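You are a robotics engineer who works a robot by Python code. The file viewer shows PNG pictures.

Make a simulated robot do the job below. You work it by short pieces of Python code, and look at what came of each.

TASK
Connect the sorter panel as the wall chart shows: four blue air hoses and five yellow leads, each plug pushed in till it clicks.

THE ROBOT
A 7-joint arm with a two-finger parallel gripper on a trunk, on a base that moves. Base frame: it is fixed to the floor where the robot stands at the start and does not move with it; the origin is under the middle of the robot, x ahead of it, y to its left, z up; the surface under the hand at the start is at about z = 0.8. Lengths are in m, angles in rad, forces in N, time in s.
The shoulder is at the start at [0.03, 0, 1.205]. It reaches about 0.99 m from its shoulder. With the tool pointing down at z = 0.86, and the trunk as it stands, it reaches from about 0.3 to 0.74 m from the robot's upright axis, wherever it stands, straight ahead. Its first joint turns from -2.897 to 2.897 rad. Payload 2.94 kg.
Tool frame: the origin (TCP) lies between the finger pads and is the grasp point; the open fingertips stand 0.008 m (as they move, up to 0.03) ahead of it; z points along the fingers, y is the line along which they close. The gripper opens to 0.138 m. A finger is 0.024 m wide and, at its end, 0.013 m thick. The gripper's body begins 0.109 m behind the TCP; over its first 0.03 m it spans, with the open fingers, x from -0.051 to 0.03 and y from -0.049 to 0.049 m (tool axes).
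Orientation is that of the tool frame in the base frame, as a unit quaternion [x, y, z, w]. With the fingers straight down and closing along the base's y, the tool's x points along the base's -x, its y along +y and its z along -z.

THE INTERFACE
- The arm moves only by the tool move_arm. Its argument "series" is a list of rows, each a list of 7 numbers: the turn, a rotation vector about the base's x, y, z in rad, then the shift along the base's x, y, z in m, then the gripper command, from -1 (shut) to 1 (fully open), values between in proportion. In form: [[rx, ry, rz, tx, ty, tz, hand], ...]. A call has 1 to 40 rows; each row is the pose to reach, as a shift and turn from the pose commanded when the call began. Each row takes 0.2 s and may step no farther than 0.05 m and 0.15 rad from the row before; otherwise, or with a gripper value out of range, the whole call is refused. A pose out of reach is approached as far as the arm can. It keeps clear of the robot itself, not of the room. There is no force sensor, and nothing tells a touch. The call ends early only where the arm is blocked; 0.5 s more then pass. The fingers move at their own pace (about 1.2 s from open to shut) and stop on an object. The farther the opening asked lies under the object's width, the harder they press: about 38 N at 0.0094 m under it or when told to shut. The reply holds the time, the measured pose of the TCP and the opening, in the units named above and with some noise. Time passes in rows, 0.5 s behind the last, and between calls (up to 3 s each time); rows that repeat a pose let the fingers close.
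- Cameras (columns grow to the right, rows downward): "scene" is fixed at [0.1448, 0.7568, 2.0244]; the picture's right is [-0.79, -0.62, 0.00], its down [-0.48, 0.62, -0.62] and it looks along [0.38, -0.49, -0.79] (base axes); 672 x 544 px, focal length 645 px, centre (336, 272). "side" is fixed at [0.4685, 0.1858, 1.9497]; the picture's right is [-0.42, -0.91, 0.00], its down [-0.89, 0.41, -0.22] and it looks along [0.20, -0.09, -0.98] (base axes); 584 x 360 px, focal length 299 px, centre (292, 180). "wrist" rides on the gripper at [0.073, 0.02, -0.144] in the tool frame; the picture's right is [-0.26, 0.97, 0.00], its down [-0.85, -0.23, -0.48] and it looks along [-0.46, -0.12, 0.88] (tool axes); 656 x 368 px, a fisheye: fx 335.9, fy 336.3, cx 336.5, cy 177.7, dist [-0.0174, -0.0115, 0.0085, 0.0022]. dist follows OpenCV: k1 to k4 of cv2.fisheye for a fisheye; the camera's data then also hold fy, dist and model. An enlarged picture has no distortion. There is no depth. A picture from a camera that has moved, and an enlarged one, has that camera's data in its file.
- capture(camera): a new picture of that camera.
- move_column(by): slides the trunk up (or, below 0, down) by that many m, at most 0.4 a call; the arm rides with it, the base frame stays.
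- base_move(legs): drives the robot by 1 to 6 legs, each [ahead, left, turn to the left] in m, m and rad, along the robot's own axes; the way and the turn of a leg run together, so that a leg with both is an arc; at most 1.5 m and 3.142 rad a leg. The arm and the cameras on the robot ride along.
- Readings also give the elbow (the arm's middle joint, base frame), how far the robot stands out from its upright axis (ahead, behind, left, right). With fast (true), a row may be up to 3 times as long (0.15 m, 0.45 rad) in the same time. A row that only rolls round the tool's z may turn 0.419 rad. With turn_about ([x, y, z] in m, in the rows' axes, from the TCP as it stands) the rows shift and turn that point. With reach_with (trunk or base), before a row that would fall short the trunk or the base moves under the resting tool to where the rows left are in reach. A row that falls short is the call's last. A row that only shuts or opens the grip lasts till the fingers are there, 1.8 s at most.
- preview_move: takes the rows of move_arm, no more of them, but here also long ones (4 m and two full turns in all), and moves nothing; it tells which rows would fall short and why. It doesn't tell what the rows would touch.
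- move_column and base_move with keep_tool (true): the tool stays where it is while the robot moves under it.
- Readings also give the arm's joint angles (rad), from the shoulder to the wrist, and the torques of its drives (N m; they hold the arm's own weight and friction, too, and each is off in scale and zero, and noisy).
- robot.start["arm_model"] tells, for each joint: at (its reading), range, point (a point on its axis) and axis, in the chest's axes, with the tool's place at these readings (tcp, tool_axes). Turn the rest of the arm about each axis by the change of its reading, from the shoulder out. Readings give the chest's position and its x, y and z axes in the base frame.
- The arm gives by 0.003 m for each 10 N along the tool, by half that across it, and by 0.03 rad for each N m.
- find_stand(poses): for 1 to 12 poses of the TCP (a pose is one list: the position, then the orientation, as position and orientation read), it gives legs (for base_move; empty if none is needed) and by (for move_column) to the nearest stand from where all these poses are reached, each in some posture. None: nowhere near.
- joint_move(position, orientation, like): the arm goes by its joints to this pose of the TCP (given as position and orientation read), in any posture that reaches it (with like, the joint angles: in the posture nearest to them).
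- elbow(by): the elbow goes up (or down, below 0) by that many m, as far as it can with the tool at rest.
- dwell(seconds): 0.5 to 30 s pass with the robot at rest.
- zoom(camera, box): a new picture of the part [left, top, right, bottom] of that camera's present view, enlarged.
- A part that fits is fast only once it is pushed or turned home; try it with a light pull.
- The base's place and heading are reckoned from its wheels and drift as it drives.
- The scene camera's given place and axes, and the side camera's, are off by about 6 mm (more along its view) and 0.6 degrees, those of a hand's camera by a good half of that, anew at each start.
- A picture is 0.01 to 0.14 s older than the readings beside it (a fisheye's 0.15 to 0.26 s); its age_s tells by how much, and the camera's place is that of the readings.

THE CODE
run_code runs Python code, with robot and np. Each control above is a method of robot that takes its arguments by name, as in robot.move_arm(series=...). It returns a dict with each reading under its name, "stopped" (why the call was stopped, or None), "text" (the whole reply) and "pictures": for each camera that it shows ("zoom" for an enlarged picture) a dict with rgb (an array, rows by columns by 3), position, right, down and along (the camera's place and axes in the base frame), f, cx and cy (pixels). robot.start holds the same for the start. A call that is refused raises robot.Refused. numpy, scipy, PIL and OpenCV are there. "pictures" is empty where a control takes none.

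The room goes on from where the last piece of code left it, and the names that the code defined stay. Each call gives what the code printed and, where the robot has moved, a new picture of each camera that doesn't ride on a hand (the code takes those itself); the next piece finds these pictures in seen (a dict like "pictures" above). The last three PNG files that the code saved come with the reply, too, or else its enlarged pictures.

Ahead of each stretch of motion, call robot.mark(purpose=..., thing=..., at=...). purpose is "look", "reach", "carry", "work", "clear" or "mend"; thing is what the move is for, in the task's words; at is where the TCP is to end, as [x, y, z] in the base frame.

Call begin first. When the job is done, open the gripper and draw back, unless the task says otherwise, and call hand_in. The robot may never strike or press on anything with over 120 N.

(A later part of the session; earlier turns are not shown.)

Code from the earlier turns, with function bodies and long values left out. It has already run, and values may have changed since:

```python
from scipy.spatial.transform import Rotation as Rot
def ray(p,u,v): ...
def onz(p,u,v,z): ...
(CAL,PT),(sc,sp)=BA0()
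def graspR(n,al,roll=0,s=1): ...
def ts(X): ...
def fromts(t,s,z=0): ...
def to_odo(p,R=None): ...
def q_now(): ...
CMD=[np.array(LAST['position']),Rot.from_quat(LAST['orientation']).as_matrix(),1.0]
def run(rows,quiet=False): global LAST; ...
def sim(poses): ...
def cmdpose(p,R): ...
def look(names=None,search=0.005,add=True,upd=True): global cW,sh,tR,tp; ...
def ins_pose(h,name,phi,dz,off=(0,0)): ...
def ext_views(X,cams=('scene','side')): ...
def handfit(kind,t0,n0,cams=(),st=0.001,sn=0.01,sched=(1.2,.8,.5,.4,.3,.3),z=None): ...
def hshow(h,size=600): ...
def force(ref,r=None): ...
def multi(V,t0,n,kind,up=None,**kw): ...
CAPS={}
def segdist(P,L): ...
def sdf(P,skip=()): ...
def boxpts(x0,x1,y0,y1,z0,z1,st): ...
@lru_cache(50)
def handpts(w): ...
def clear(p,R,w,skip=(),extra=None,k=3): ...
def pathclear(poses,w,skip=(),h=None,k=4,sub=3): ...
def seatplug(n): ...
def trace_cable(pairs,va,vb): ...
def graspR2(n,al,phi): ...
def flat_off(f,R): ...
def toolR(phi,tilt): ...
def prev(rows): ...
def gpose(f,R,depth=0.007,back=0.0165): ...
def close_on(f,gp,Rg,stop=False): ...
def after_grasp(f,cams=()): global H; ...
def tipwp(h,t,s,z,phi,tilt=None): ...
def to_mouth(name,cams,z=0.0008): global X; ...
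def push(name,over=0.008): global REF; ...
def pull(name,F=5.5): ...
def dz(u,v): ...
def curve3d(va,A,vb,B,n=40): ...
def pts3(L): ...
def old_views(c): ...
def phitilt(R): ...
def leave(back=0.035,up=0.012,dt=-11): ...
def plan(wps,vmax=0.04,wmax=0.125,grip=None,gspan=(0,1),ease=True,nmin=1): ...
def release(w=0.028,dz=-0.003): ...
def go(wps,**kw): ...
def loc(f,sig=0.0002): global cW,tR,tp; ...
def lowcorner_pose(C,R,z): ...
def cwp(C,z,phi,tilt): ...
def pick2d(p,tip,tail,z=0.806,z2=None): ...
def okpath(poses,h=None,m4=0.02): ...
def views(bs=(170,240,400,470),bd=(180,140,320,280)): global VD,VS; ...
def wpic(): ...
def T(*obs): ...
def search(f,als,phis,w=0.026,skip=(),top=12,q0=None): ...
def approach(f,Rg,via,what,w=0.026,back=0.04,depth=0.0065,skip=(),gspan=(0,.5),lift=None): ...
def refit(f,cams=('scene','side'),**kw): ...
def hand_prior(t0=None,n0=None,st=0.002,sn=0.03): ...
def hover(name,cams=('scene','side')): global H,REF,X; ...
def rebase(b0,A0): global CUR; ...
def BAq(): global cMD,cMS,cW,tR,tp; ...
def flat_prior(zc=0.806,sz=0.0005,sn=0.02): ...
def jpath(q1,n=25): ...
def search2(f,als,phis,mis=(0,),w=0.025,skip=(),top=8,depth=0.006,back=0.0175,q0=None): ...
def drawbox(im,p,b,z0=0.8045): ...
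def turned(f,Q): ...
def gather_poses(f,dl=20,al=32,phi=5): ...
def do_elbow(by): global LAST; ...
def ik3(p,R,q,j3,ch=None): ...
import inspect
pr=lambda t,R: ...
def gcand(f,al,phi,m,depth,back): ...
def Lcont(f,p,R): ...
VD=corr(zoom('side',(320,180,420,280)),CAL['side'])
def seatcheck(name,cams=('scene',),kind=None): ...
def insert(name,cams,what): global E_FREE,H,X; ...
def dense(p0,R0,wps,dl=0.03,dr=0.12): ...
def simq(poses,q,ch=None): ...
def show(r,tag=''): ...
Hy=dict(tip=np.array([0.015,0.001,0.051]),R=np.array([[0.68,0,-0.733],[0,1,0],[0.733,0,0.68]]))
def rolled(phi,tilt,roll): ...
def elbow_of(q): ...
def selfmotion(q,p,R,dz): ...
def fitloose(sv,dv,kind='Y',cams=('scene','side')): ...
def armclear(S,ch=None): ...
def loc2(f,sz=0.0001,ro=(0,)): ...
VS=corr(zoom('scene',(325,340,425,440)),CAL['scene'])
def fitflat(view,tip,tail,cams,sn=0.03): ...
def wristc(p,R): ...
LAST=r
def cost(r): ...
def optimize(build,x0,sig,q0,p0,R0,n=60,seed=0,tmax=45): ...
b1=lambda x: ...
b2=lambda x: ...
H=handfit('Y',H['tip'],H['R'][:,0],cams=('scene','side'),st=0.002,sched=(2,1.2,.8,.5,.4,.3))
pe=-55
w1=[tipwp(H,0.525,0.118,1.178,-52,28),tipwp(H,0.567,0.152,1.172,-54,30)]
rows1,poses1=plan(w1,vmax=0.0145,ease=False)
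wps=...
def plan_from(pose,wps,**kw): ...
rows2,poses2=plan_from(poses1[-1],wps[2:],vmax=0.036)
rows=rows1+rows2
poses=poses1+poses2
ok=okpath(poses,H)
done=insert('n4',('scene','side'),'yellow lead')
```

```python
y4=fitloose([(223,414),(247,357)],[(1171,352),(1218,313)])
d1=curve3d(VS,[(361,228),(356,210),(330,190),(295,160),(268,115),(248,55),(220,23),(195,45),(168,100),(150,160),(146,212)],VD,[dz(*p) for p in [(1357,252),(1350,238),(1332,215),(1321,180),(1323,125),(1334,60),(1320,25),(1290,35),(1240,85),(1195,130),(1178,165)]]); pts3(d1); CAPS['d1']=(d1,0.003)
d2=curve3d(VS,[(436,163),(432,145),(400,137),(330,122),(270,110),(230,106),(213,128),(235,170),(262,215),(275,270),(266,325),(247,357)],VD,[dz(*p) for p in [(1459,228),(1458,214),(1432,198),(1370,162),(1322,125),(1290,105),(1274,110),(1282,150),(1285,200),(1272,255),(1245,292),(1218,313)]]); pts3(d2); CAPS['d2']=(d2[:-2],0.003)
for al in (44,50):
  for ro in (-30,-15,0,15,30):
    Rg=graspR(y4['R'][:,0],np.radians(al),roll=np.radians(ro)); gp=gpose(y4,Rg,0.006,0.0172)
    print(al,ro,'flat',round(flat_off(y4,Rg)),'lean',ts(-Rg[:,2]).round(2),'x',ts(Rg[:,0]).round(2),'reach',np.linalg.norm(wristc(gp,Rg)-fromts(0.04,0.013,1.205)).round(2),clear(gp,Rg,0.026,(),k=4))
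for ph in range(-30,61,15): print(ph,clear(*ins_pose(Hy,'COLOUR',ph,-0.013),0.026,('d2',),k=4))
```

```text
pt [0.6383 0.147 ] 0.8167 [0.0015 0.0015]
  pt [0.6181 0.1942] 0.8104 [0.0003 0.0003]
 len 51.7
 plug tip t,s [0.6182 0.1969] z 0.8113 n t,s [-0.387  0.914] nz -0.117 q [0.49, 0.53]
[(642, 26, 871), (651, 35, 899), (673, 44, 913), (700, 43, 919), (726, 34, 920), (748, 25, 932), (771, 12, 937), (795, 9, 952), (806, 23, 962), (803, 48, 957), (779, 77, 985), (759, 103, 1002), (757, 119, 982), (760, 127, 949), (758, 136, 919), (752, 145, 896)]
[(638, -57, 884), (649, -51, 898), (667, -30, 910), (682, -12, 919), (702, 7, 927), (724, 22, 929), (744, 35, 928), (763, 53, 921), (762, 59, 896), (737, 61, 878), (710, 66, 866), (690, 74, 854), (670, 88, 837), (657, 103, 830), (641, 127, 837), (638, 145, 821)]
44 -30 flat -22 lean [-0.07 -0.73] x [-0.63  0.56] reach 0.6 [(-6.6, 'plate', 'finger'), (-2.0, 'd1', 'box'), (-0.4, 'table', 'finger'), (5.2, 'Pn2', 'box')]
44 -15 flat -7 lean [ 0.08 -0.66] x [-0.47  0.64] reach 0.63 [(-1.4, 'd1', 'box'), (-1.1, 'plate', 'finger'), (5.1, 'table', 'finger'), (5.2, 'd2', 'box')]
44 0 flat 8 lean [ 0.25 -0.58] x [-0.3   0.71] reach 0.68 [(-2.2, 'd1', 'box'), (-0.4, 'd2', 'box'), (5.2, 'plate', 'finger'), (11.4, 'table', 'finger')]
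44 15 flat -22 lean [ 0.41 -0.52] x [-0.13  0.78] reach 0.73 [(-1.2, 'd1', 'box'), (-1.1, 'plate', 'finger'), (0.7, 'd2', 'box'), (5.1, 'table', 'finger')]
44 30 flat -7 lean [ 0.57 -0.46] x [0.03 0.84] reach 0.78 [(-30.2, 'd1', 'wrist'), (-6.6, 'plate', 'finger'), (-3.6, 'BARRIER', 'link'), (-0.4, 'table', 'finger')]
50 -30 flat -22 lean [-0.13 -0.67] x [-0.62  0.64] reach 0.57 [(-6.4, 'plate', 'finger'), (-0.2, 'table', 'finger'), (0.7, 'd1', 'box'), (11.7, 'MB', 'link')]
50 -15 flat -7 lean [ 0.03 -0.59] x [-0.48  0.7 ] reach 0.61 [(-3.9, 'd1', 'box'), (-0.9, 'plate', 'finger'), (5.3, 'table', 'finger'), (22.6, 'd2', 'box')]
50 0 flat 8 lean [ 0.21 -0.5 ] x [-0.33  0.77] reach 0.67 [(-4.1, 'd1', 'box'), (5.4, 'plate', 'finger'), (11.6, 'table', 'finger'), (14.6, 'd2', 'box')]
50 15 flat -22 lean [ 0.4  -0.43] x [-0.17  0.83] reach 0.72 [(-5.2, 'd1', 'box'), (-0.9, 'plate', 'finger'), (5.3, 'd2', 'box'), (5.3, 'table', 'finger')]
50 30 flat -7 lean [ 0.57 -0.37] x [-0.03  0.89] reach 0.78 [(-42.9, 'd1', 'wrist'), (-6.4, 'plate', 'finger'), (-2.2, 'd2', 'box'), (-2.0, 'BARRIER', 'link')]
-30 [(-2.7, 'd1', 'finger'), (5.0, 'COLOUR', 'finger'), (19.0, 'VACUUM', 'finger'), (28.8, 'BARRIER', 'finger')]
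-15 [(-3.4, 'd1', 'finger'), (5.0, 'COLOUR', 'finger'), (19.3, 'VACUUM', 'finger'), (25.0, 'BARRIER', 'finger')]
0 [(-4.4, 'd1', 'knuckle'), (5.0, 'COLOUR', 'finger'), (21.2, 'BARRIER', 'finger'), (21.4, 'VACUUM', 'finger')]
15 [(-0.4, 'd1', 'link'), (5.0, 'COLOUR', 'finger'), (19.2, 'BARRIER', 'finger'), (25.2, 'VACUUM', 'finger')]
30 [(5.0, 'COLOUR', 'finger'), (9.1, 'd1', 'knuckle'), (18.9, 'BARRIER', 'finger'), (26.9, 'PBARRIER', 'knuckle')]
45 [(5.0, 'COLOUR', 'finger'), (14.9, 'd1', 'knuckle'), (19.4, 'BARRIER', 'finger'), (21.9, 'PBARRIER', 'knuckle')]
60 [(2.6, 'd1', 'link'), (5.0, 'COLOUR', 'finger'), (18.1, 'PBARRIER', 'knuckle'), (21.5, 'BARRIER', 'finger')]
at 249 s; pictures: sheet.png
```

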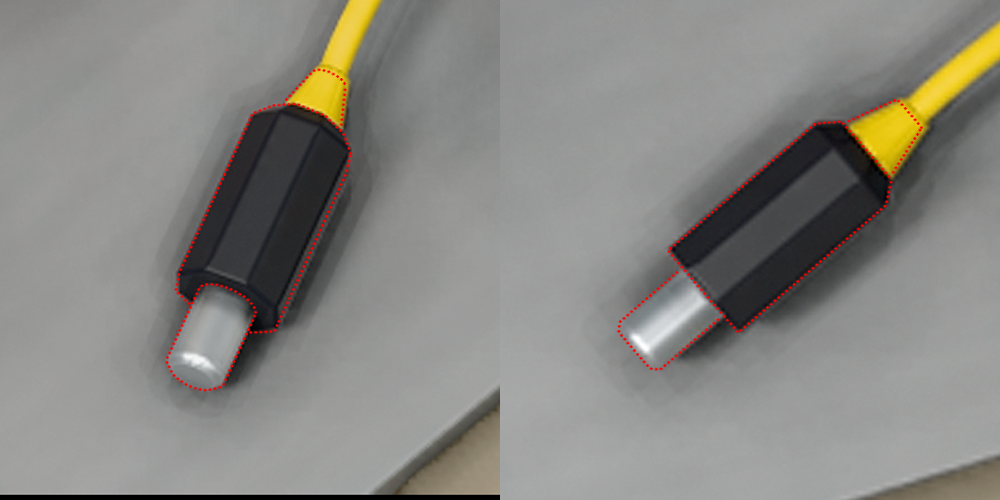

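```python
P_,r_,N_=handpts(0.026)
for nm in dict.fromkeys(N_): m=N_==nm; print(nm,(P_[m].min(0)*1000).round(),(P_[m].max(0)*1000).round(),(r_[m].max()*1000).round())
def Hfor(al,depth=0.006,back=0.0172):
    f=dict(tip=np.zeros(3),R=np.eye(3)); R=graspR([1,0,0],np.radians(al)); p=gpose(f,R,depth,back); return dict(tip=R.T@(-p),R=R.T@np.eye(3))
for al in (50,54,58,62):
    for ro in (-6,0):
        Rg=graspR(y4['R'][:,0],np.radians(al),roll=np.radians(ro)); gp=gpose(y4,Rg,0.006,0.0172)
        print(al,ro,'reach',np.linalg.norm(wristc(gp,Rg)-fromts(0.04,0.013,1.205)).round(2),clear(gp,Rg,0.026,(),k=3),clear(gp-0.03*Rg[:,2],Rg,0.026,(),k=2))
    for ph in (25,35,45): print('    ins',ph,clear(*ins_pose(Hfor(al),'COLOUR',ph,-0.013),0.026,('d2',),k=4))
```

```text
finger [-11. -24. -40.] [11. 26. 30.] 1.0
knuckle [ -7. -25. -46.] [ 7. 28. -6.] 10.0
link [  -5.  -34. -110.] [  5.  34. -46.] 11.0
body [ -27.  -45. -175.] [  27.   45. -113.] 4.0
box [ -66.  -18. -163.] [ -30.   18. -127.] 4.0
cam [  50.   15. -185.] [  78.   25. -157.] 28.0
wrist [   0.    0. -272.] [   0.    0. -190.] 62.0
50 -6 reach 0.64 [(-2.4, 'd1', 'box'), (2.8, 'plate', 'finger'), (9.0, 'table', 'finger')] [(16.7, 'd1', 'box'), (17.9, 'd2', 'box')]
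50 0 reach 0.67 [(-4.1, 'd1', 'box'), (5.4, 'plate', 'finger'), (11.6, 'table', 'finger')] [(11.8, 'd1', 'box'), (14.8, 'd2', 'box')]
    ins 25 [(5.1, 'COLOUR', 'finger'), (8.8, 'd1', 'knuckle'), (19.5, 'BARRIER', 'finger'), (27.3, 'VACUUM', 'finger')]
    ins 35 [(5.1, 'COLOUR', 'finger'), (12.2, 'd1', 'knuckle'), (19.5, 'BARRIER', 'finger'), (24.4, 'PBARRIER', 'knuckle')]
    ins 45 [(5.1, 'COLOUR', 'finger'), (16.6, 'd1', 'knuckle'), (19.9, 'BARRIER', 'finger'), (21.2, 'PBARRIER', 'knuckle')]
54 -6 reach 0.63 [(0.3, 'd1', 'box'), (2.9, 'plate', 'finger'), (9.1, 'table', 'finger')] [(24.1, 'd1', 'box'), (29.0, 'plate', 'finger')]
54 0 reach 0.66 [(0.3, 'd1', 'box'), (5.5, 'plate', 'finger'), (11.7, 'table', 'finger')] [(21.0, 'd1', 'box'), (26.6, 'd2', 'box')]
    ins 25 [(5.1, 'COLOUR', 'finger'), (9.1, 'd1', 'link'), (19.7, 'BARRIER', 'finger'), (27.0, 'VACUUM', 'finger')]
    ins 35 [(5.1, 'COLOUR', 'finger'), (13.2, 'd1', 'knuckle'), (19.6, 'BARRIER', 'finger'), (24.2, 'PBARRIER', 'knuckle')]
    ins 45 [(5.1, 'COLOUR', 'finger'), (17.7, 'd1', 'knuckle'), (19.7, 'BARRIER', 'finger'), (20.8, 'PBARRIER', 'knuckle')]
58 -6 reach 0.63 [(3.0, 'plate', 'finger'), (9.2, 'table', 'finger'), (10.6, 'd1', 'box')] [(30.0, 'plate', 'finger'), (33.5, 'MB', 'knuckle')]
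58 0 reach 0.65 [(5.6, 'plate', 'finger'), (11.4, 'd1', 'box'), (11.8, 'table', 'finger')] [(31.2, 'd1', 'box'), (32.7, 'plate', 'finger')]
    ins 25 [(5.1, 'COLOUR', 'finger'), (9.3, 'd1', 'link'), (19.5, 'BARRIER', 'knuckle'), (26.5, 'VACUUM', 'finger')]
    ins 35 [(5.1, 'COLOUR', 'finger'), (14.3, 'd1', 'knuckle'), (18.9, 'BARRIER', 'knuckle'), (24.1, 'PBARRIER', 'knuckle')]
    ins 45 [(5.1, 'COLOUR', 'finger'), (18.7, 'BARRIER', 'knuckle'), (18.9, 'd1', 'knuckle'), (19.2, 'PBARRIER', 'knuckle')]
62 -6 reach 0.62 [(3.1, 'plate', 'finger'), (9.3, 'table', 'finger'), (21.4, 'd1', 'box')] [(30.9, 'plate', 'finger'), (36.6, 'MB', 'finger')]
62 0 reach 0.64 [(5.6, 'plate', 'finger'), (11.8, 'table', 'finger'), (22.3, 'd1', 'box')] [(33.6, 'plate', 'finger'), (35.6, 'BARRIER', 'knuckle')]
    ins 25 [(5.1, 'COLOUR', 'finger'), (9.7, 'd1', 'link'), (17.6, 'BARRIER', 'knuckle'), (25.9, 'VACUUM', 'finger')]
    ins 35 [(5.1, 'COLOUR', 'finger'), (15.6, 'd1', 'knuckle'), (16.9, 'BARRIER', 'knuckle'), (24.1, 'PBARRIER', 'knuckle')]
    ins 45 [(5.1, 'COLOUR', 'finger'), (16.6, 'BARRIER', 'knuckle'), (17.9, 'PBARRIER', 'knuckle'), (20.1, 'd1', 'knuckle')]
at 249 s; pictures: none, as the robot has not moved
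```

```python
Rg=graspR(y4['R'][:,0],np.radians(56),roll=np.radians(-3)); gp=gpose(y4,Rg,0.006,0.0172); print(np.round(phitilt(Rg)[:2]))
def mkvia(): return [leave(back=0.04,up=0.015,dt=-8),(fromts(0.545,-0.02,0.915),toolR(-20,18)),(fromts(0.565,0.12,0.905),toolR(35,-8))]
rows,ok=approach(y4,Rg,mkvia(),'second plug of the lead in socket 4',w=0.026,back=0.035,depth=0.006,skip=('Pn4',))
r=simq(plan(mkvia()+[(gp,Rg)])[1],q_now()); Hn=Hfor(56)
r2=simq(dense(gp,Rg,[tipwp(Hn,0.62,0.19,0.86,62,-10),tipwp(Hn,0.64,0.15,0.91,45,25),tipwp(Hn,0.71,0.09,0.895,35,50),ins_pose(Hn,'COLOUR',35,0)]),r['q']); show(r2); armclear(r2['S'])
if ok and r2['m'].min()>0.05:
    release(0.027,dz=-0.003); rows,ok=approach(y4,Rg,mkvia(),'second plug of the lead in socket 4',w=0.027,back=0.035,depth=0.006,skip=('Pn4',))
    run(rows); look(add=False); wpic(); g=loc2(y4,ro=(-15,0,15)); hshow(g,600)
```

```text
[ 67. -27.]
 at grasp [(4.2, 'plate', 'finger'), (5.5, 'd1', 'box'), (10.4, 'table', 'finger')] flat 5
 clear [(9.2, 'MB', 'finger', 0), (19.4, 'd2', 'finger', 0), (31.4, 'd1', 'box', 22), (35.3, 'plate', 'finger', 22)]
 rows 24 end J [-0.2   1.24 -0.33  1.12  0.88  1.13  0.71] margin [1.88 0.82 1.88 0.54 1.98 0.83 1.22] err 0.0 max step 0.2
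 q [-1.02  1.46 -1.04  1.55  0.37  0.16  1.15] minm 0.6 J2 err 0.0 step 0.12 travel 5.0
 arm clear (0.069, 'd1', 0) elbow [0.25 0.31] 1.23
 at grasp [(4.2, 'plate', 'finger'), (5.5, 'd1', 'box'), (10.4, 'table', 'finger')] flat 5
 clear [(6.2, 'MB', 'finger', 0), (21.5, 'd2', 'finger', 0), (31.4, 'd1', 'box', 22), (35.3, 'plate', 'finger', 22)]
 rows 24 end J [-0.19  1.24 -0.32  1.1   0.88  1.14  0.71] margin [1.89 0.81 1.88 0.55 1.98 0.82 1.22] err 0.0 max step 0.19
t 255.2 rows 23 err mm [0.3 1.4 2.1] rot [-0.01  -0.003 -0.009] w 0.0269 J [-0.18  1.18 -0.32  1.12  0.84  1.17  0.73] tau [1.13, -21.92, -2.84, -5.12, 0.53, 0.48, -0.02] chest z 1.2058
shot 93 n1(0.9,-0.6)
 pnp [-0.6 -0.6  0.2  0.5 -0.5  0.2] cost 0.9 true-cmd [-0.1  2.5  2. ] [-5.8  1.4 -7.5]
 seen minus known [ 0.9  0.4 -0.1] [0.75] flat -1
at 255 s; pictures: scene, side, w.png, sheet.png
```

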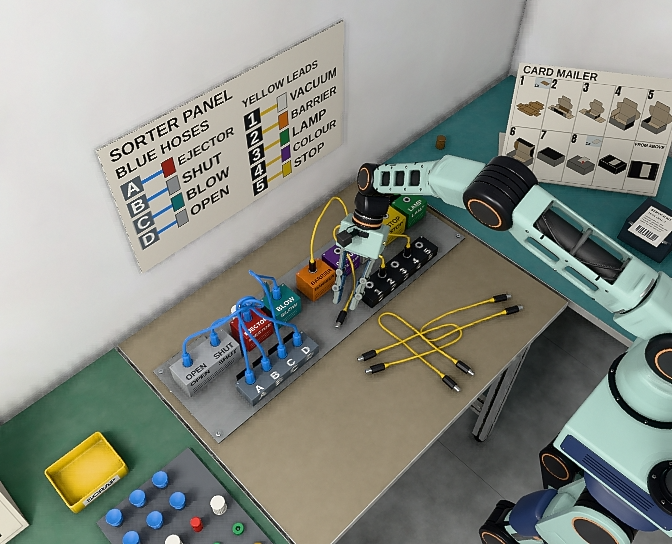

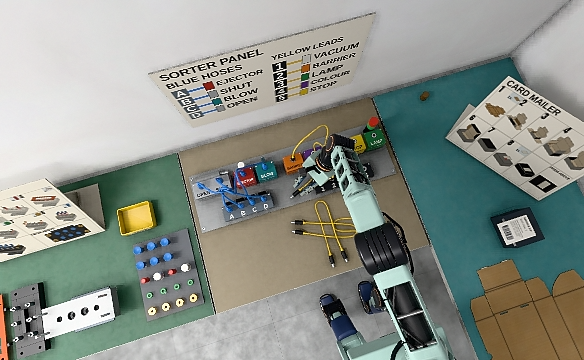

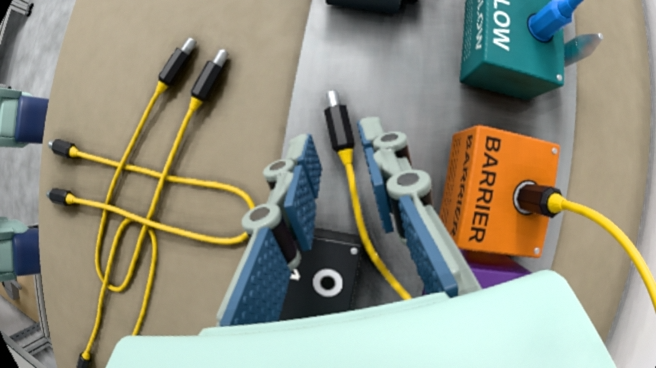

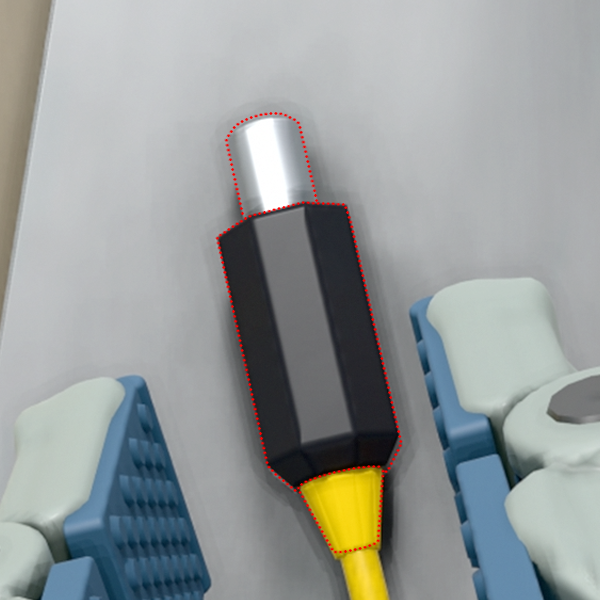

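```python
gp=gpose(g,Rg,0.0065,0.0172); REF=LAST; close_on(g,gp,Rg); force(REF); H=after_grasp(g,cams=('scene',)); hshow(H,500)
pe=35
wps=[tipwp(H,0.612,0.195,0.86,63,-12),tipwp(H,0.625,0.16,0.93,48,22),tipwp(H,0.70,0.10,0.925,pe,48),cmdpose(*ins_pose(H,'COLOUR',pe,0.03)),cmdpose(*ins_pose(H,'COLOUR',pe,0.010))]
rows,poses=plan(wps); ok=okpath(poses,H); pathclear(poses,0.016,('table','d2'),H)
```

```text
t 257.0 rows 5 err mm [-0.9  0.7  1.9] rot [-0.009 -0.006 -0.007] w 0.0155 J [-0.18  1.24 -0.3   1.11  0.85  1.12  0.71] tau [0.75, -22.14, -2.59, -4.93, 0.51, 0.64, 0.0] chest z 1.2058
 force on hand t,s,z [ 0.5 -0.2 -0.2]
shot 94 
 pnp [0. 0. 0. 0. 0. 0.] cost 0.0 true-cmd [0.4 1.  2.1] [-9.4 -4.4 -3.6]
 before closing: grip point [-1.   1.  29.9] n [0.831 0.018 0.556]
 expected tip [23.94  1.1  46.56] 56.2
 hand: tip [21.76  0.01 48.24] alpha 55.2 ny -0.015 q [0.25, 0.41] front gap 5.1 low depth 4.7
 rows 17 end J [-1.    1.4  -1.01  1.56  0.29  0.15  1.19] margin [1.82 0.66 1.56 0.9  2.04 0.9  1.81] err 0.0 max step 0.12
 tip [(616, 195, 817), (613, 194, 856), (615, 183, 883), (620, 170, 909), (634, 152, 928), (668, 125, 926), (707, 95, 917), (744, 68, 879), (749, 65, 868)]
 clear [(0.1, 'plate', 'plug', 0), (7.8, 'd1', 'box', 0), (8.2, 'COLOUR', 'plug', 16), (30.8, 'MB', 'knuckle', 0)]
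at 257 s; pictures: scene, side, sheet.png
```

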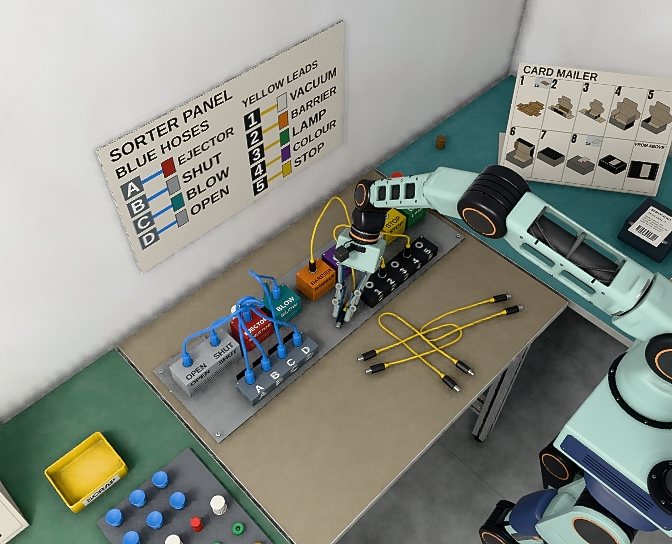

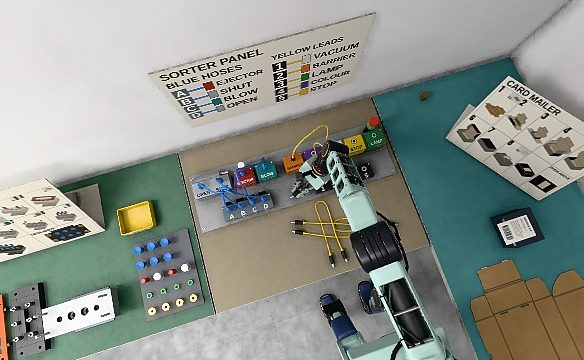

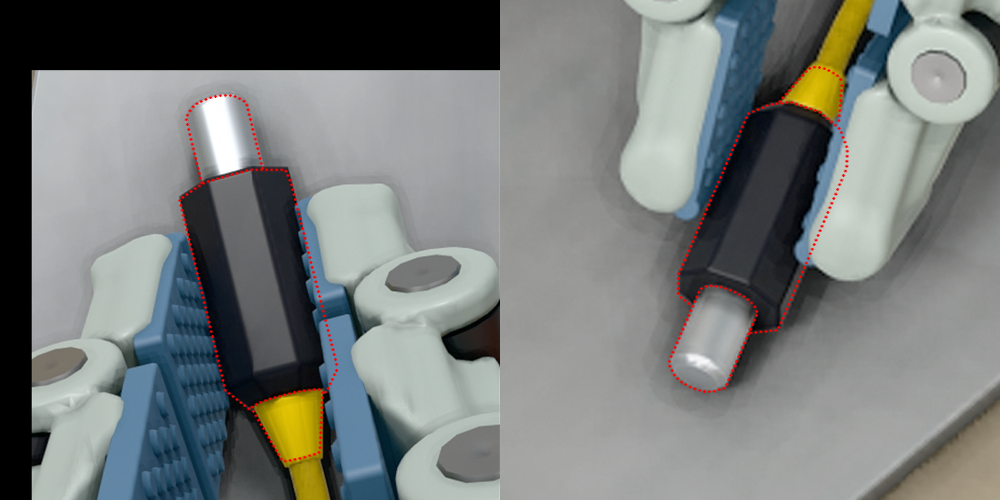

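```python
pe=45
wps=[tipwp(H,0.612,0.195,0.86,64,-12),tipwp(H,0.625,0.16,0.93,54,22),tipwp(H,0.70,0.10,0.925,pe,48),cmdpose(*ins_pose(H,'COLOUR',pe,0.03)),cmdpose(*ins_pose(H,'COLOUR',pe,0.010))]
rows,poses=plan(wps); ok=okpath(poses); pathclear(poses,0.016,('table','d2','plate'),H,k=6); armclear(sim(poses))
if ok:
    robot.mark(purpose='carry',thing='second plug of lead 4 to socket COLOUR',at=list(map(float,to_odo(wps[-1][0]))))
    run(rows); hover('COLOUR'); views((280,160,460,340),(265,100,385,220))
```

```text
rows 16 end J [-0.98  1.47 -1.06  1.38  0.24  0.43  1.39] margin [1.82 0.59 1.51 1.04 2.04 0.9  1.61] err 0.0 max step 0.11
 clear [(8.1, 'COLOUR', 'plug', 15), (8.1, 'd1', 'box', 0), (28.9, 'PBARRIER', 'knuckle', 15), (30.9, 'MB', 'knuckle', 0), (37.4, 'BARRIER', 'finger', 15), (44.2, 'VACUUM', 'plug', 15)]
 arm clear (0.068, 'c3', 15) elbow [0.26 0.3 ] 1.23
t 260.6 rows 16 err mm [-0.1 -0.9  2.6] rot [-0.001 -0.008 -0.007] w 0.0155 J [-0.99  1.47 -1.06  1.39  0.24  0.43  1.4 ] tau [1.32, -18.75, -10.74, -0.49, -0.63, -0.11, -0.07] chest z 1.2037
shot 95 COLOUR(2.5,-1.0) VACUUM(2.4,-1.5) STOP(2.3,-1.7) n1(1.4,-0.6)
 pnp [-1.2 -0.7 -0.4 -0.9 -0.8 -0.9] cost 2.7 true-cmd [-0.8  0.8  0.6] [-1.4 -7.2 -5.7]
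 hand: tip [22.87  0.46 46.04] alpha 55.4 ny -0.012 q [0.44, 0.1, 0.2] front gap 4.8 low depth 7.0
 tip-socket t,s [-2.52  2.01] z 8.74 axis [0.002 0.013]
at 261 s; pictures: scene, side, w.png, sheet.png, views.png
```

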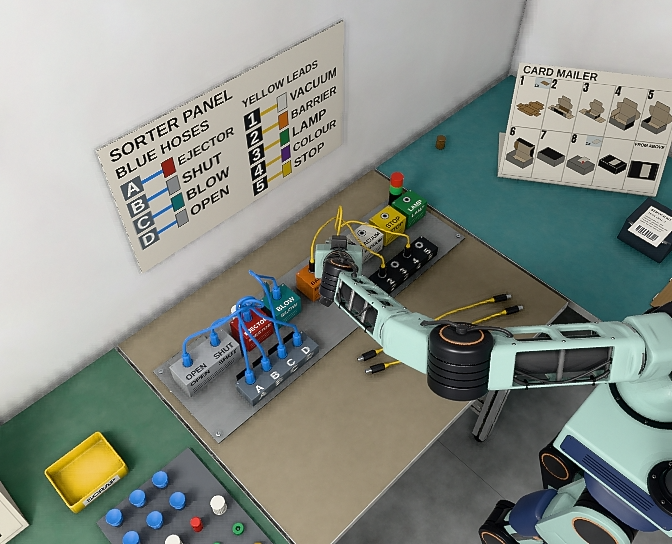

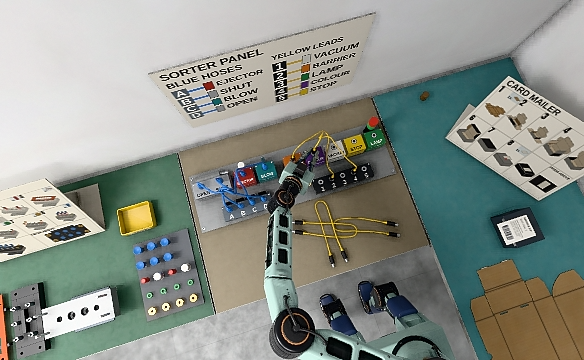

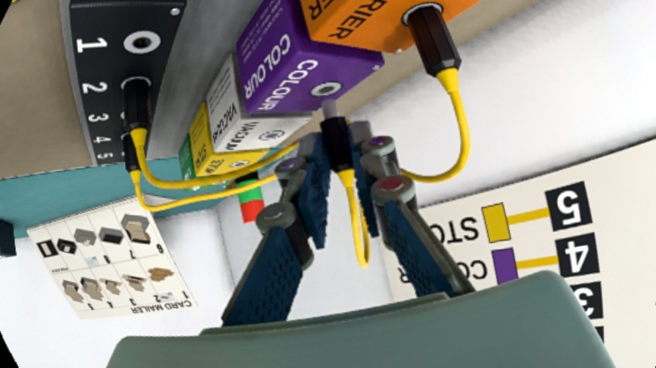

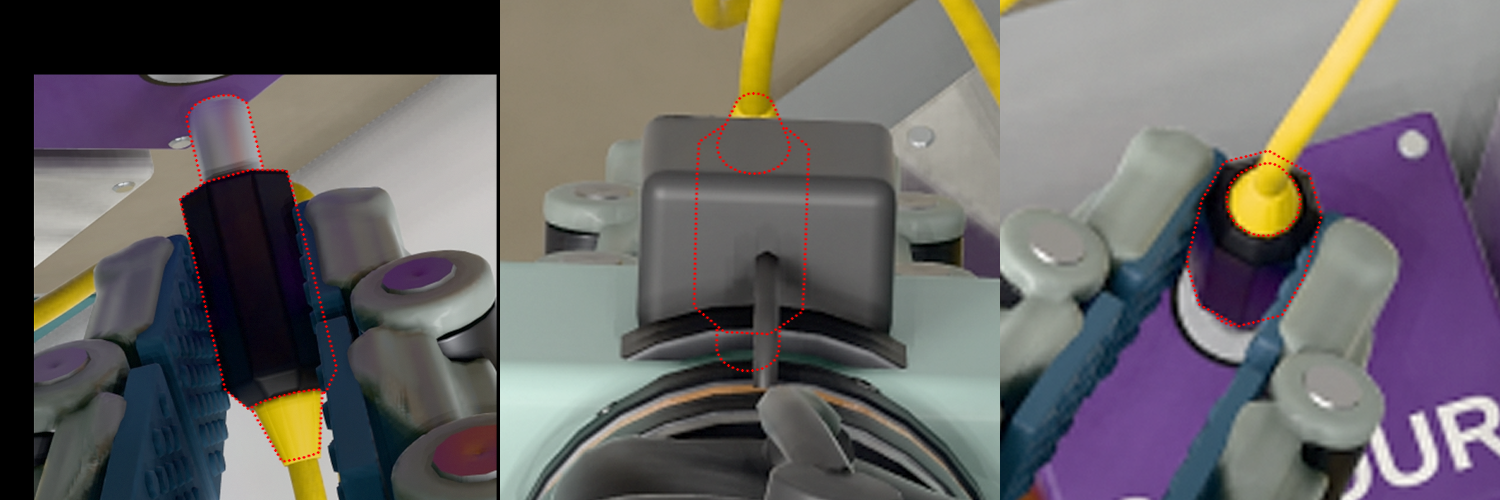

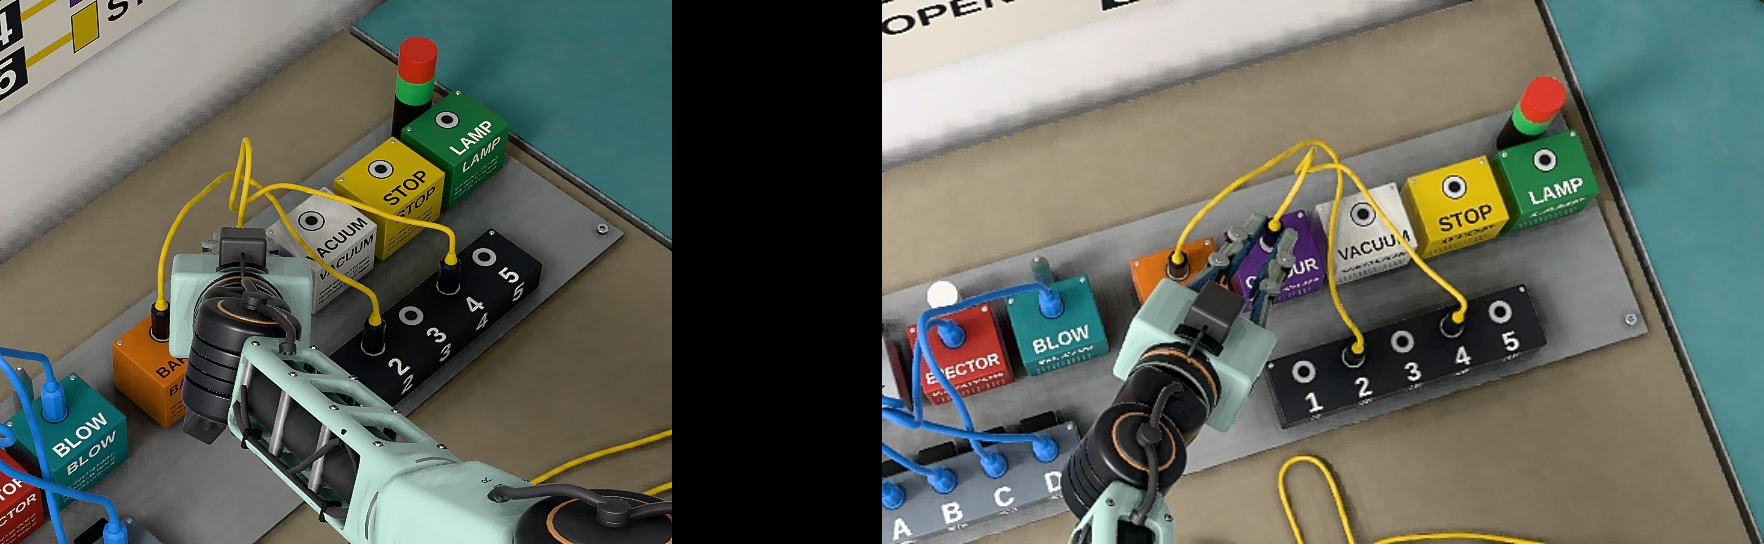

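```python
views((305,190,425,290),(295,115,375,185))
```

```text
at 261 s; pictures: views.png
```

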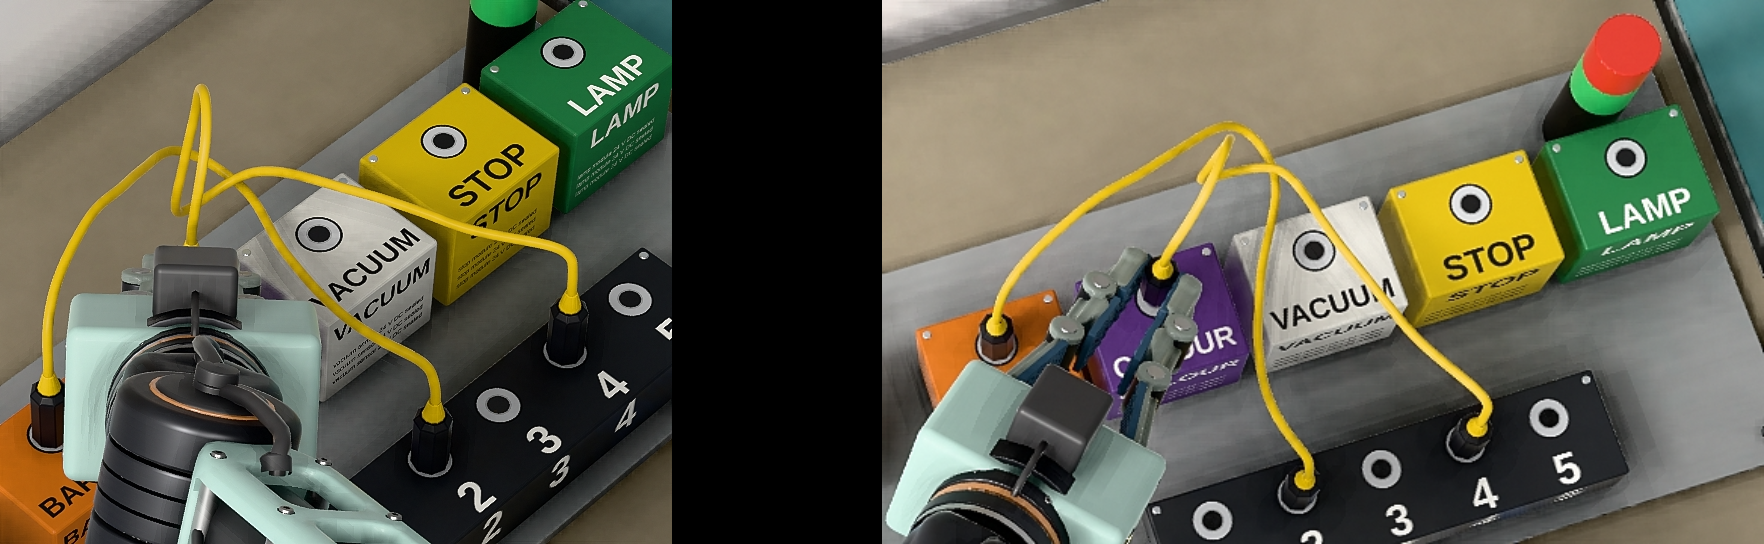

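```python
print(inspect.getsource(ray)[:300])
d2=curve3d(VS,[(572,290),(568,255),(530,238),(450,215),(380,195),(300,174),(255,172),(215,190),(180,211),(180,170),(192,110),(202,88),(206,130),(198,200),(191,243)],VD,[dz(*p) for p in [(1480,420),(1485,397),(1455,362),(1400,310),(1345,252),(1300,192),(1270,172),(1235,172),(1203,179),(1205,168),(1222,145),(1229,139),(1218,165),(1190,220),(1168,258)]],n=50); pts3(d2)
d1=curve3d(VS,[(432,400),(425,368),(380,340),(325,295),(275,235),(235,185),(180,150),(140,168),(90,220),(58,280),(49,370)],VD,[dz(*p) for p in [(1305,470),(1292,440),(1268,405),(1260,330),(1270,240),(1270,165),(1228,126),(1190,140),(1110,192),(1035,250),(998,315)]]); pts3(d1)
CAPS['d1']=(d1,0.003); CAPS['d2']=(d2,0.003); print(ts(PT['VACUUM']),PT['VACUUM'][2])
```

```text
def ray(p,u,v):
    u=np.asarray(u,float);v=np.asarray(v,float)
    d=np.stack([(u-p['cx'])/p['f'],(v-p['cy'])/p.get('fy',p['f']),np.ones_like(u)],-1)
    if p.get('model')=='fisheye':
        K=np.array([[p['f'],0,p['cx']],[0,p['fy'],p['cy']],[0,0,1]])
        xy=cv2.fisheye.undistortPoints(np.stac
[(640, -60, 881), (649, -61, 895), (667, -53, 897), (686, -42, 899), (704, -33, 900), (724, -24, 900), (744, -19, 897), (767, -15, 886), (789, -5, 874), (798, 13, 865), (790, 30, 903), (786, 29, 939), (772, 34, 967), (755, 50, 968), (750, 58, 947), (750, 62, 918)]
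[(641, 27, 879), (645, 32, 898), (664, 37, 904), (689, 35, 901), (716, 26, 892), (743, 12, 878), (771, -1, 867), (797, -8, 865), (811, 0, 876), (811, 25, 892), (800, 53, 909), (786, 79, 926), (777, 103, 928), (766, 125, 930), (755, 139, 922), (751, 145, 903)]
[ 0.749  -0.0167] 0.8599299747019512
at 261 s; pictures: none, as the robot has not moved
```

```python
done=insert('COLOUR',('side',),'yellow lead')
if done: seatplug('COLOUR')
```

```text
t 261.5 rows 2 err mm [0.3 0.  2.7] rot [ 0.001 -0.01  -0.005] w 0.0155 J [-0.98  1.5  -1.07  1.36  0.24  0.44  1.41] tau [1.83, -18.68, -10.17, -0.91, -0.63, -0.05, 0.07] chest z 1.2037
shot 96 COLOUR(1.9,-0.6) VACUUM(1.7,0.0) STOP(1.7,0.7) n1(2.3,-0.6)
 pnp [-1.   0.2 -2.3 -0.3 -0.4 -1. ] cost 5.7 true-cmd [-1.3  1.2  0.9] [ 0. -9. -6.]
 hand: tip [22.95  0.5  45.73] alpha 55.3 ny -0.014 q [0.47, 0.28] front gap 4.7 low depth 7.4
 tip-socket t,s [-0.69  0.63] z 1.24 axis [ 0.002 -0.001]
t 263.1 rows 7 err mm [-0.   0.   9.8] rot [-0.01  -0.018 -0.005] w 0.0155 J [-0.98  1.55 -1.08  1.33  0.24  0.44  1.44] tau [1.14, -13.04, -3.88, -1.38, 0.69, -0.54, 0.13] chest z 1.205
 force on hand t,s,z [-3.6 -0.4 13.1]
shot 97 VACUUM(0.6,-0.8) n1(0.6,-0.9)
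 pnp [-0.  -0.2 -1.1 -0.2  0.2  0.1] cost 1.2 true-cmd [-1.5  1.7  8.9] [ -9.1 -15.2  -7.7]
 tip-socket t,s [0.01 0.12] z -12.98 axis [ 0.009 -0.01 ]
t 263.7 rows 2 err mm [ 0.3 -0.4 -1.7] rot [ 0.    -0.008 -0.007] w 0.0155 J [-0.98  1.53 -1.07  1.34  0.24  0.44  1.43] tau [1.06, -21.55, -13.56, -1.24, -1.04, -0.52, 0.0] chest z 1.2036
 force on hand t,s,z [-0.1 -0.7 -5.9]
shot 98 VACUUM(1.4,-1.7) n1(1.4,-3.1)
 pnp [ 0.2 -1.1 -2.7 -3.5 -1.1  1.8] cost 10.7 true-cmd [-1.1  2.1 -2.5] [ -2.5  -7.6 -10.8]
 tip-socket t,s [-0.    0.72] z -12.88 axis [ 0.001 -0.004]
SEATED
at 264 s; pictures: scene, side, sheet.png
```

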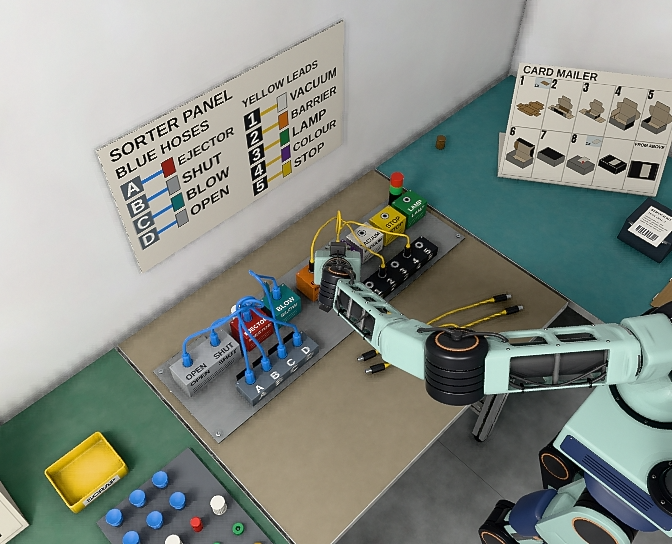

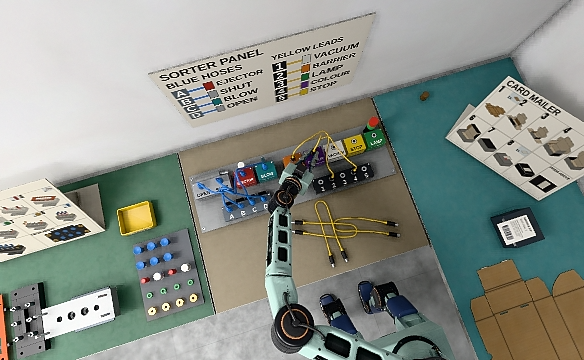

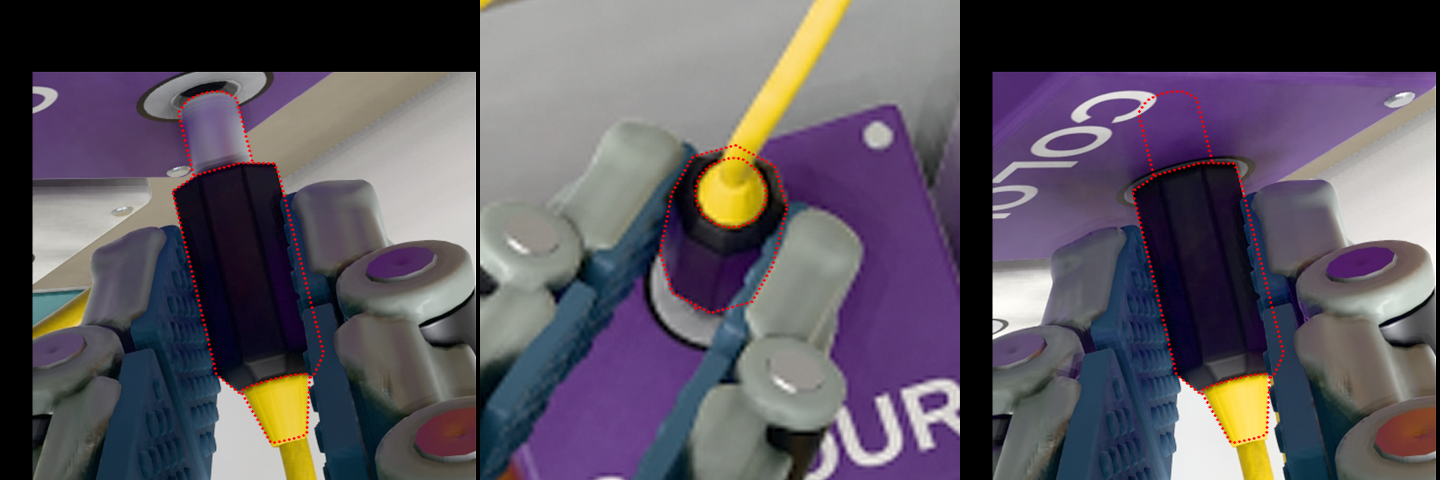

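```python
views((420,270,540,360),(280,190,410,275))
```

```text
at 264 s; pictures: views.png
```

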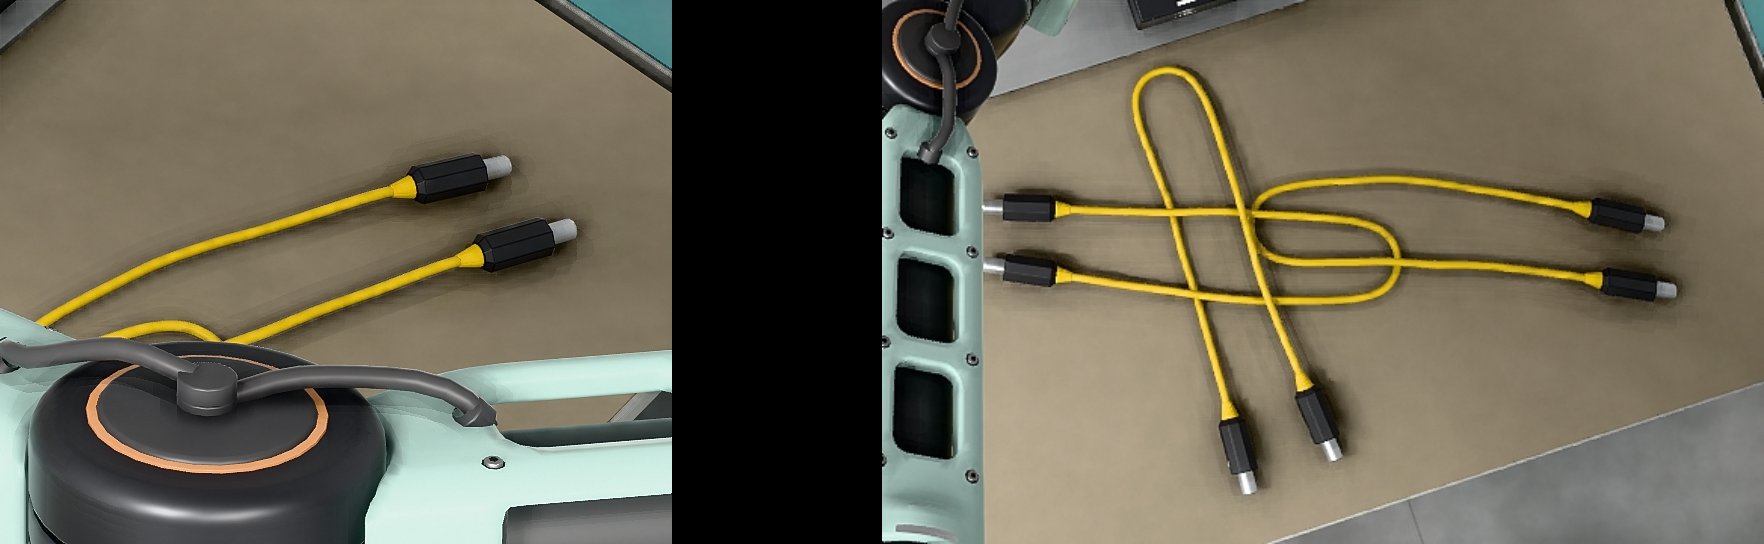

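```python
t0,n0=pick2d(VD,dz(1676,291),dz(1586,279)); F5b=multi(ext_views(t0-0.026*n0),t0,n0,'Y',prior=flat_prior(sn=0.03),sched=(3,2,1.2,.8,.5,.4)); hshow(F5b,500)
hook=onz(VD,*dz(1255,213),0.803); print('hook',ts(hook))
Rg=graspR(F5b['R'][:,0],np.radians(44)); gp=gpose(F5b,Rg,0.006,0.0172); print(np.round(phitilt(Rg)[:2]),round(flat_off(F5b,Rg)))
def mkvia(): return [leave(back=0.05,up=0.025,dt=-12),(fromts(0.58,0.12,0.95),toolR(15,18)),(fromts(0.46,-0.02,0.91),toolR(-40,-20))]
rows,ok=approach(F5b,Rg,mkvia(),'near plug of the right-hand yellow lead',w=0.027,back=0.035,depth=0.006,skip=('PCOLOUR',))
r=simq(plan(mkvia()+[(gp,Rg)])[1],q_now()); print(r['S'][::3,:7].round(2))
r2=simq(dense(gp,Rg,[tipwp(Hy,0.38,-0.12,0.88,-68,-35),tipwp(Hy,0.43,-0.04,1.02,-60,-12),tipwp(Hy,0.45,-0.01,1.2,-45,5),tipwp(Hy,0.48,-0.03,1.15,-25,20),tipwp(Hy,0.58,0.05,0.95,5,40),ins_pose(Hy,'n1',15,0)]),r['q']); show(r2); print(r2['S'][::4,:7].round(2))
```

```text
length 52.9
 plug tip t,s [ 0.3601 -0.1542] z 0.8051 n t,s [-0.437 -0.9  ] nz -0.009 q [0.67, 0.34]
hook [0.4762 0.0668]
[-64. -45.] 8
 at grasp [(1.5, 'table', 'finger'), (142.1, 'MB', 'box'), (144.3, 'plate', 'box')] flat 8
 clear [(10.2, 'COLOUR', 'finger', 0), (16.0, 'PBARRIER', 'knuckle', 1), (16.7, 'd1', 'knuckle', 1), (21.0, 'BARRIER', 'finger', 0)]
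 rows 25 end J [-0.32  1.06 -0.26  1.92 -0.6   0.77 -0.4 ] margin [1.89 0.62 1.55 0.65 2.26 1.14 1.64] err 0.0 max step 0.14
[[-0.98  1.53 -1.07  1.34  0.24  0.44  1.43]
 [-0.93  1.18 -0.86  1.52  0.22  0.43  1.14]
 [-0.74  0.82 -0.57  1.79  0.14  0.32  0.72]
 [-0.42  0.65 -0.26  1.88  0.08  0.41  0.32]
 [-0.22  0.66 -0.13  1.86  0.    0.6  -0.03]
 [-0.13  0.71 -0.08  1.83 -0.11  0.77 -0.31]
 [-0.13  0.8  -0.1   1.83 -0.28  0.85 -0.49]
 [-0.27  0.97 -0.22  1.89 -0.51  0.8  -0.45]
 [-0.33  1.06 -0.27  1.92 -0.59  0.76 -0.41]]
 q [-0.15  0.86  0.12  2.05  0.75 -0.61 -0.33] minm 0.24 J4 err 0.0 step 0.16 travel 9.6
[[-0.33  1.06 -0.27  1.92 -0.59  0.76 -0.41]
 [-0.29  0.73 -0.22  2.07 -0.58  0.75 -0.56]
 [-0.13  0.42 -0.09  2.03 -0.33  0.89 -0.8 ]
 [-0.04  0.21 -0.06  1.93 -0.11  1.07 -0.92]
 [ 0.01  0.07 -0.08  1.78  0.04  1.26 -0.91]
 [ 0.08 -0.01 -0.14  1.93  0.21  1.01 -0.83]
 [ 0.04  0.05 -0.1   2.2   0.35  0.45 -0.65]
 [ 0.    0.33  0.09  2.33  0.55 -0.19 -0.47]
 [-0.1   0.69  0.12  2.18  0.68 -0.53 -0.36]]
at 264 s; pictures: sheet.png
```

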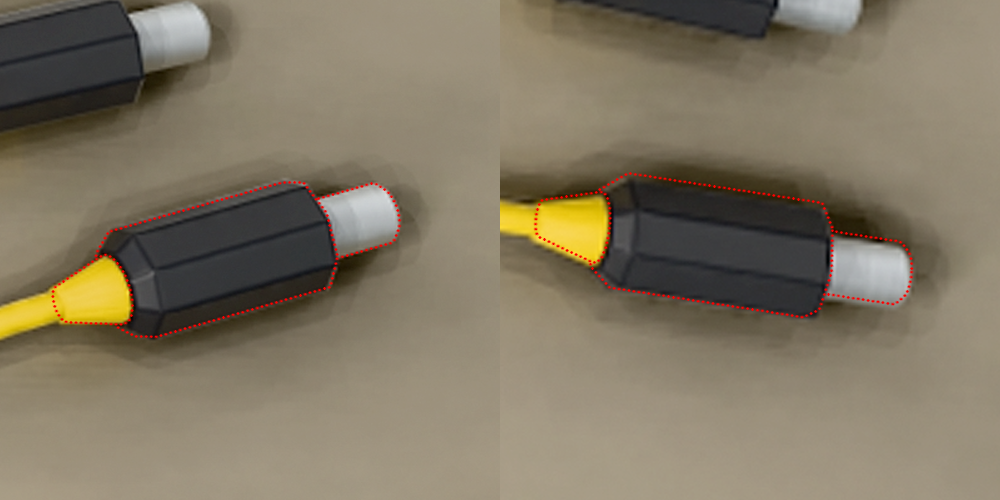

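```python
release(0.027,dz=-0.003); rows,ok=approach(F5b,Rg,mkvia(),'near plug of the right-hand yellow lead',w=0.027,back=0.035,depth=0.0055,skip=('PCOLOUR',))
if ok:
    run(rows); look(add=False); wpic(); g=loc2(F5b,ro=(-15,0,15)); hshow(g,600)
```

```text
at grasp [(2.0, 'table', 'finger'), (142.3, 'MB', 'box'), (144.5, 'plate', 'box')] flat 8
 clear [(7.2, 'COLOUR', 'finger', 0), (14.9, 'PBARRIER', 'knuckle', 1), (17.2, 'd1', 'knuckle', 1), (18.6, 'BARRIER', 'finger', 1)]
 rows 25 end J [-0.32  1.07 -0.25  1.91 -0.6   0.77 -0.4 ] margin [1.9  0.61 1.55 0.66 2.26 1.13 1.63] err 0.0 max step 0.14
t 269.6 rows 24 err mm [-0.6  0.1  1.3] rot [ 0.005 -0.006 -0.009] w 0.0268 J [-0.35  1.   -0.24  1.9  -0.56  0.84 -0.44] tau [1.47, -16.4, -3.76, -1.01, -0.46, 1.14, -0.02] chest z 1.2058
shot 99 
 pnp [0. 0. 0. 0. 0. 0.] cost 0.0 true-cmd [0.4 0.9 0.4] [ 5.1 -3.  -7.2]
 seen minus known [-1.2 -0.3  0.1] [0.5] flat 4
at 270 s; pictures: scene, side, w.png, sheet.png
```

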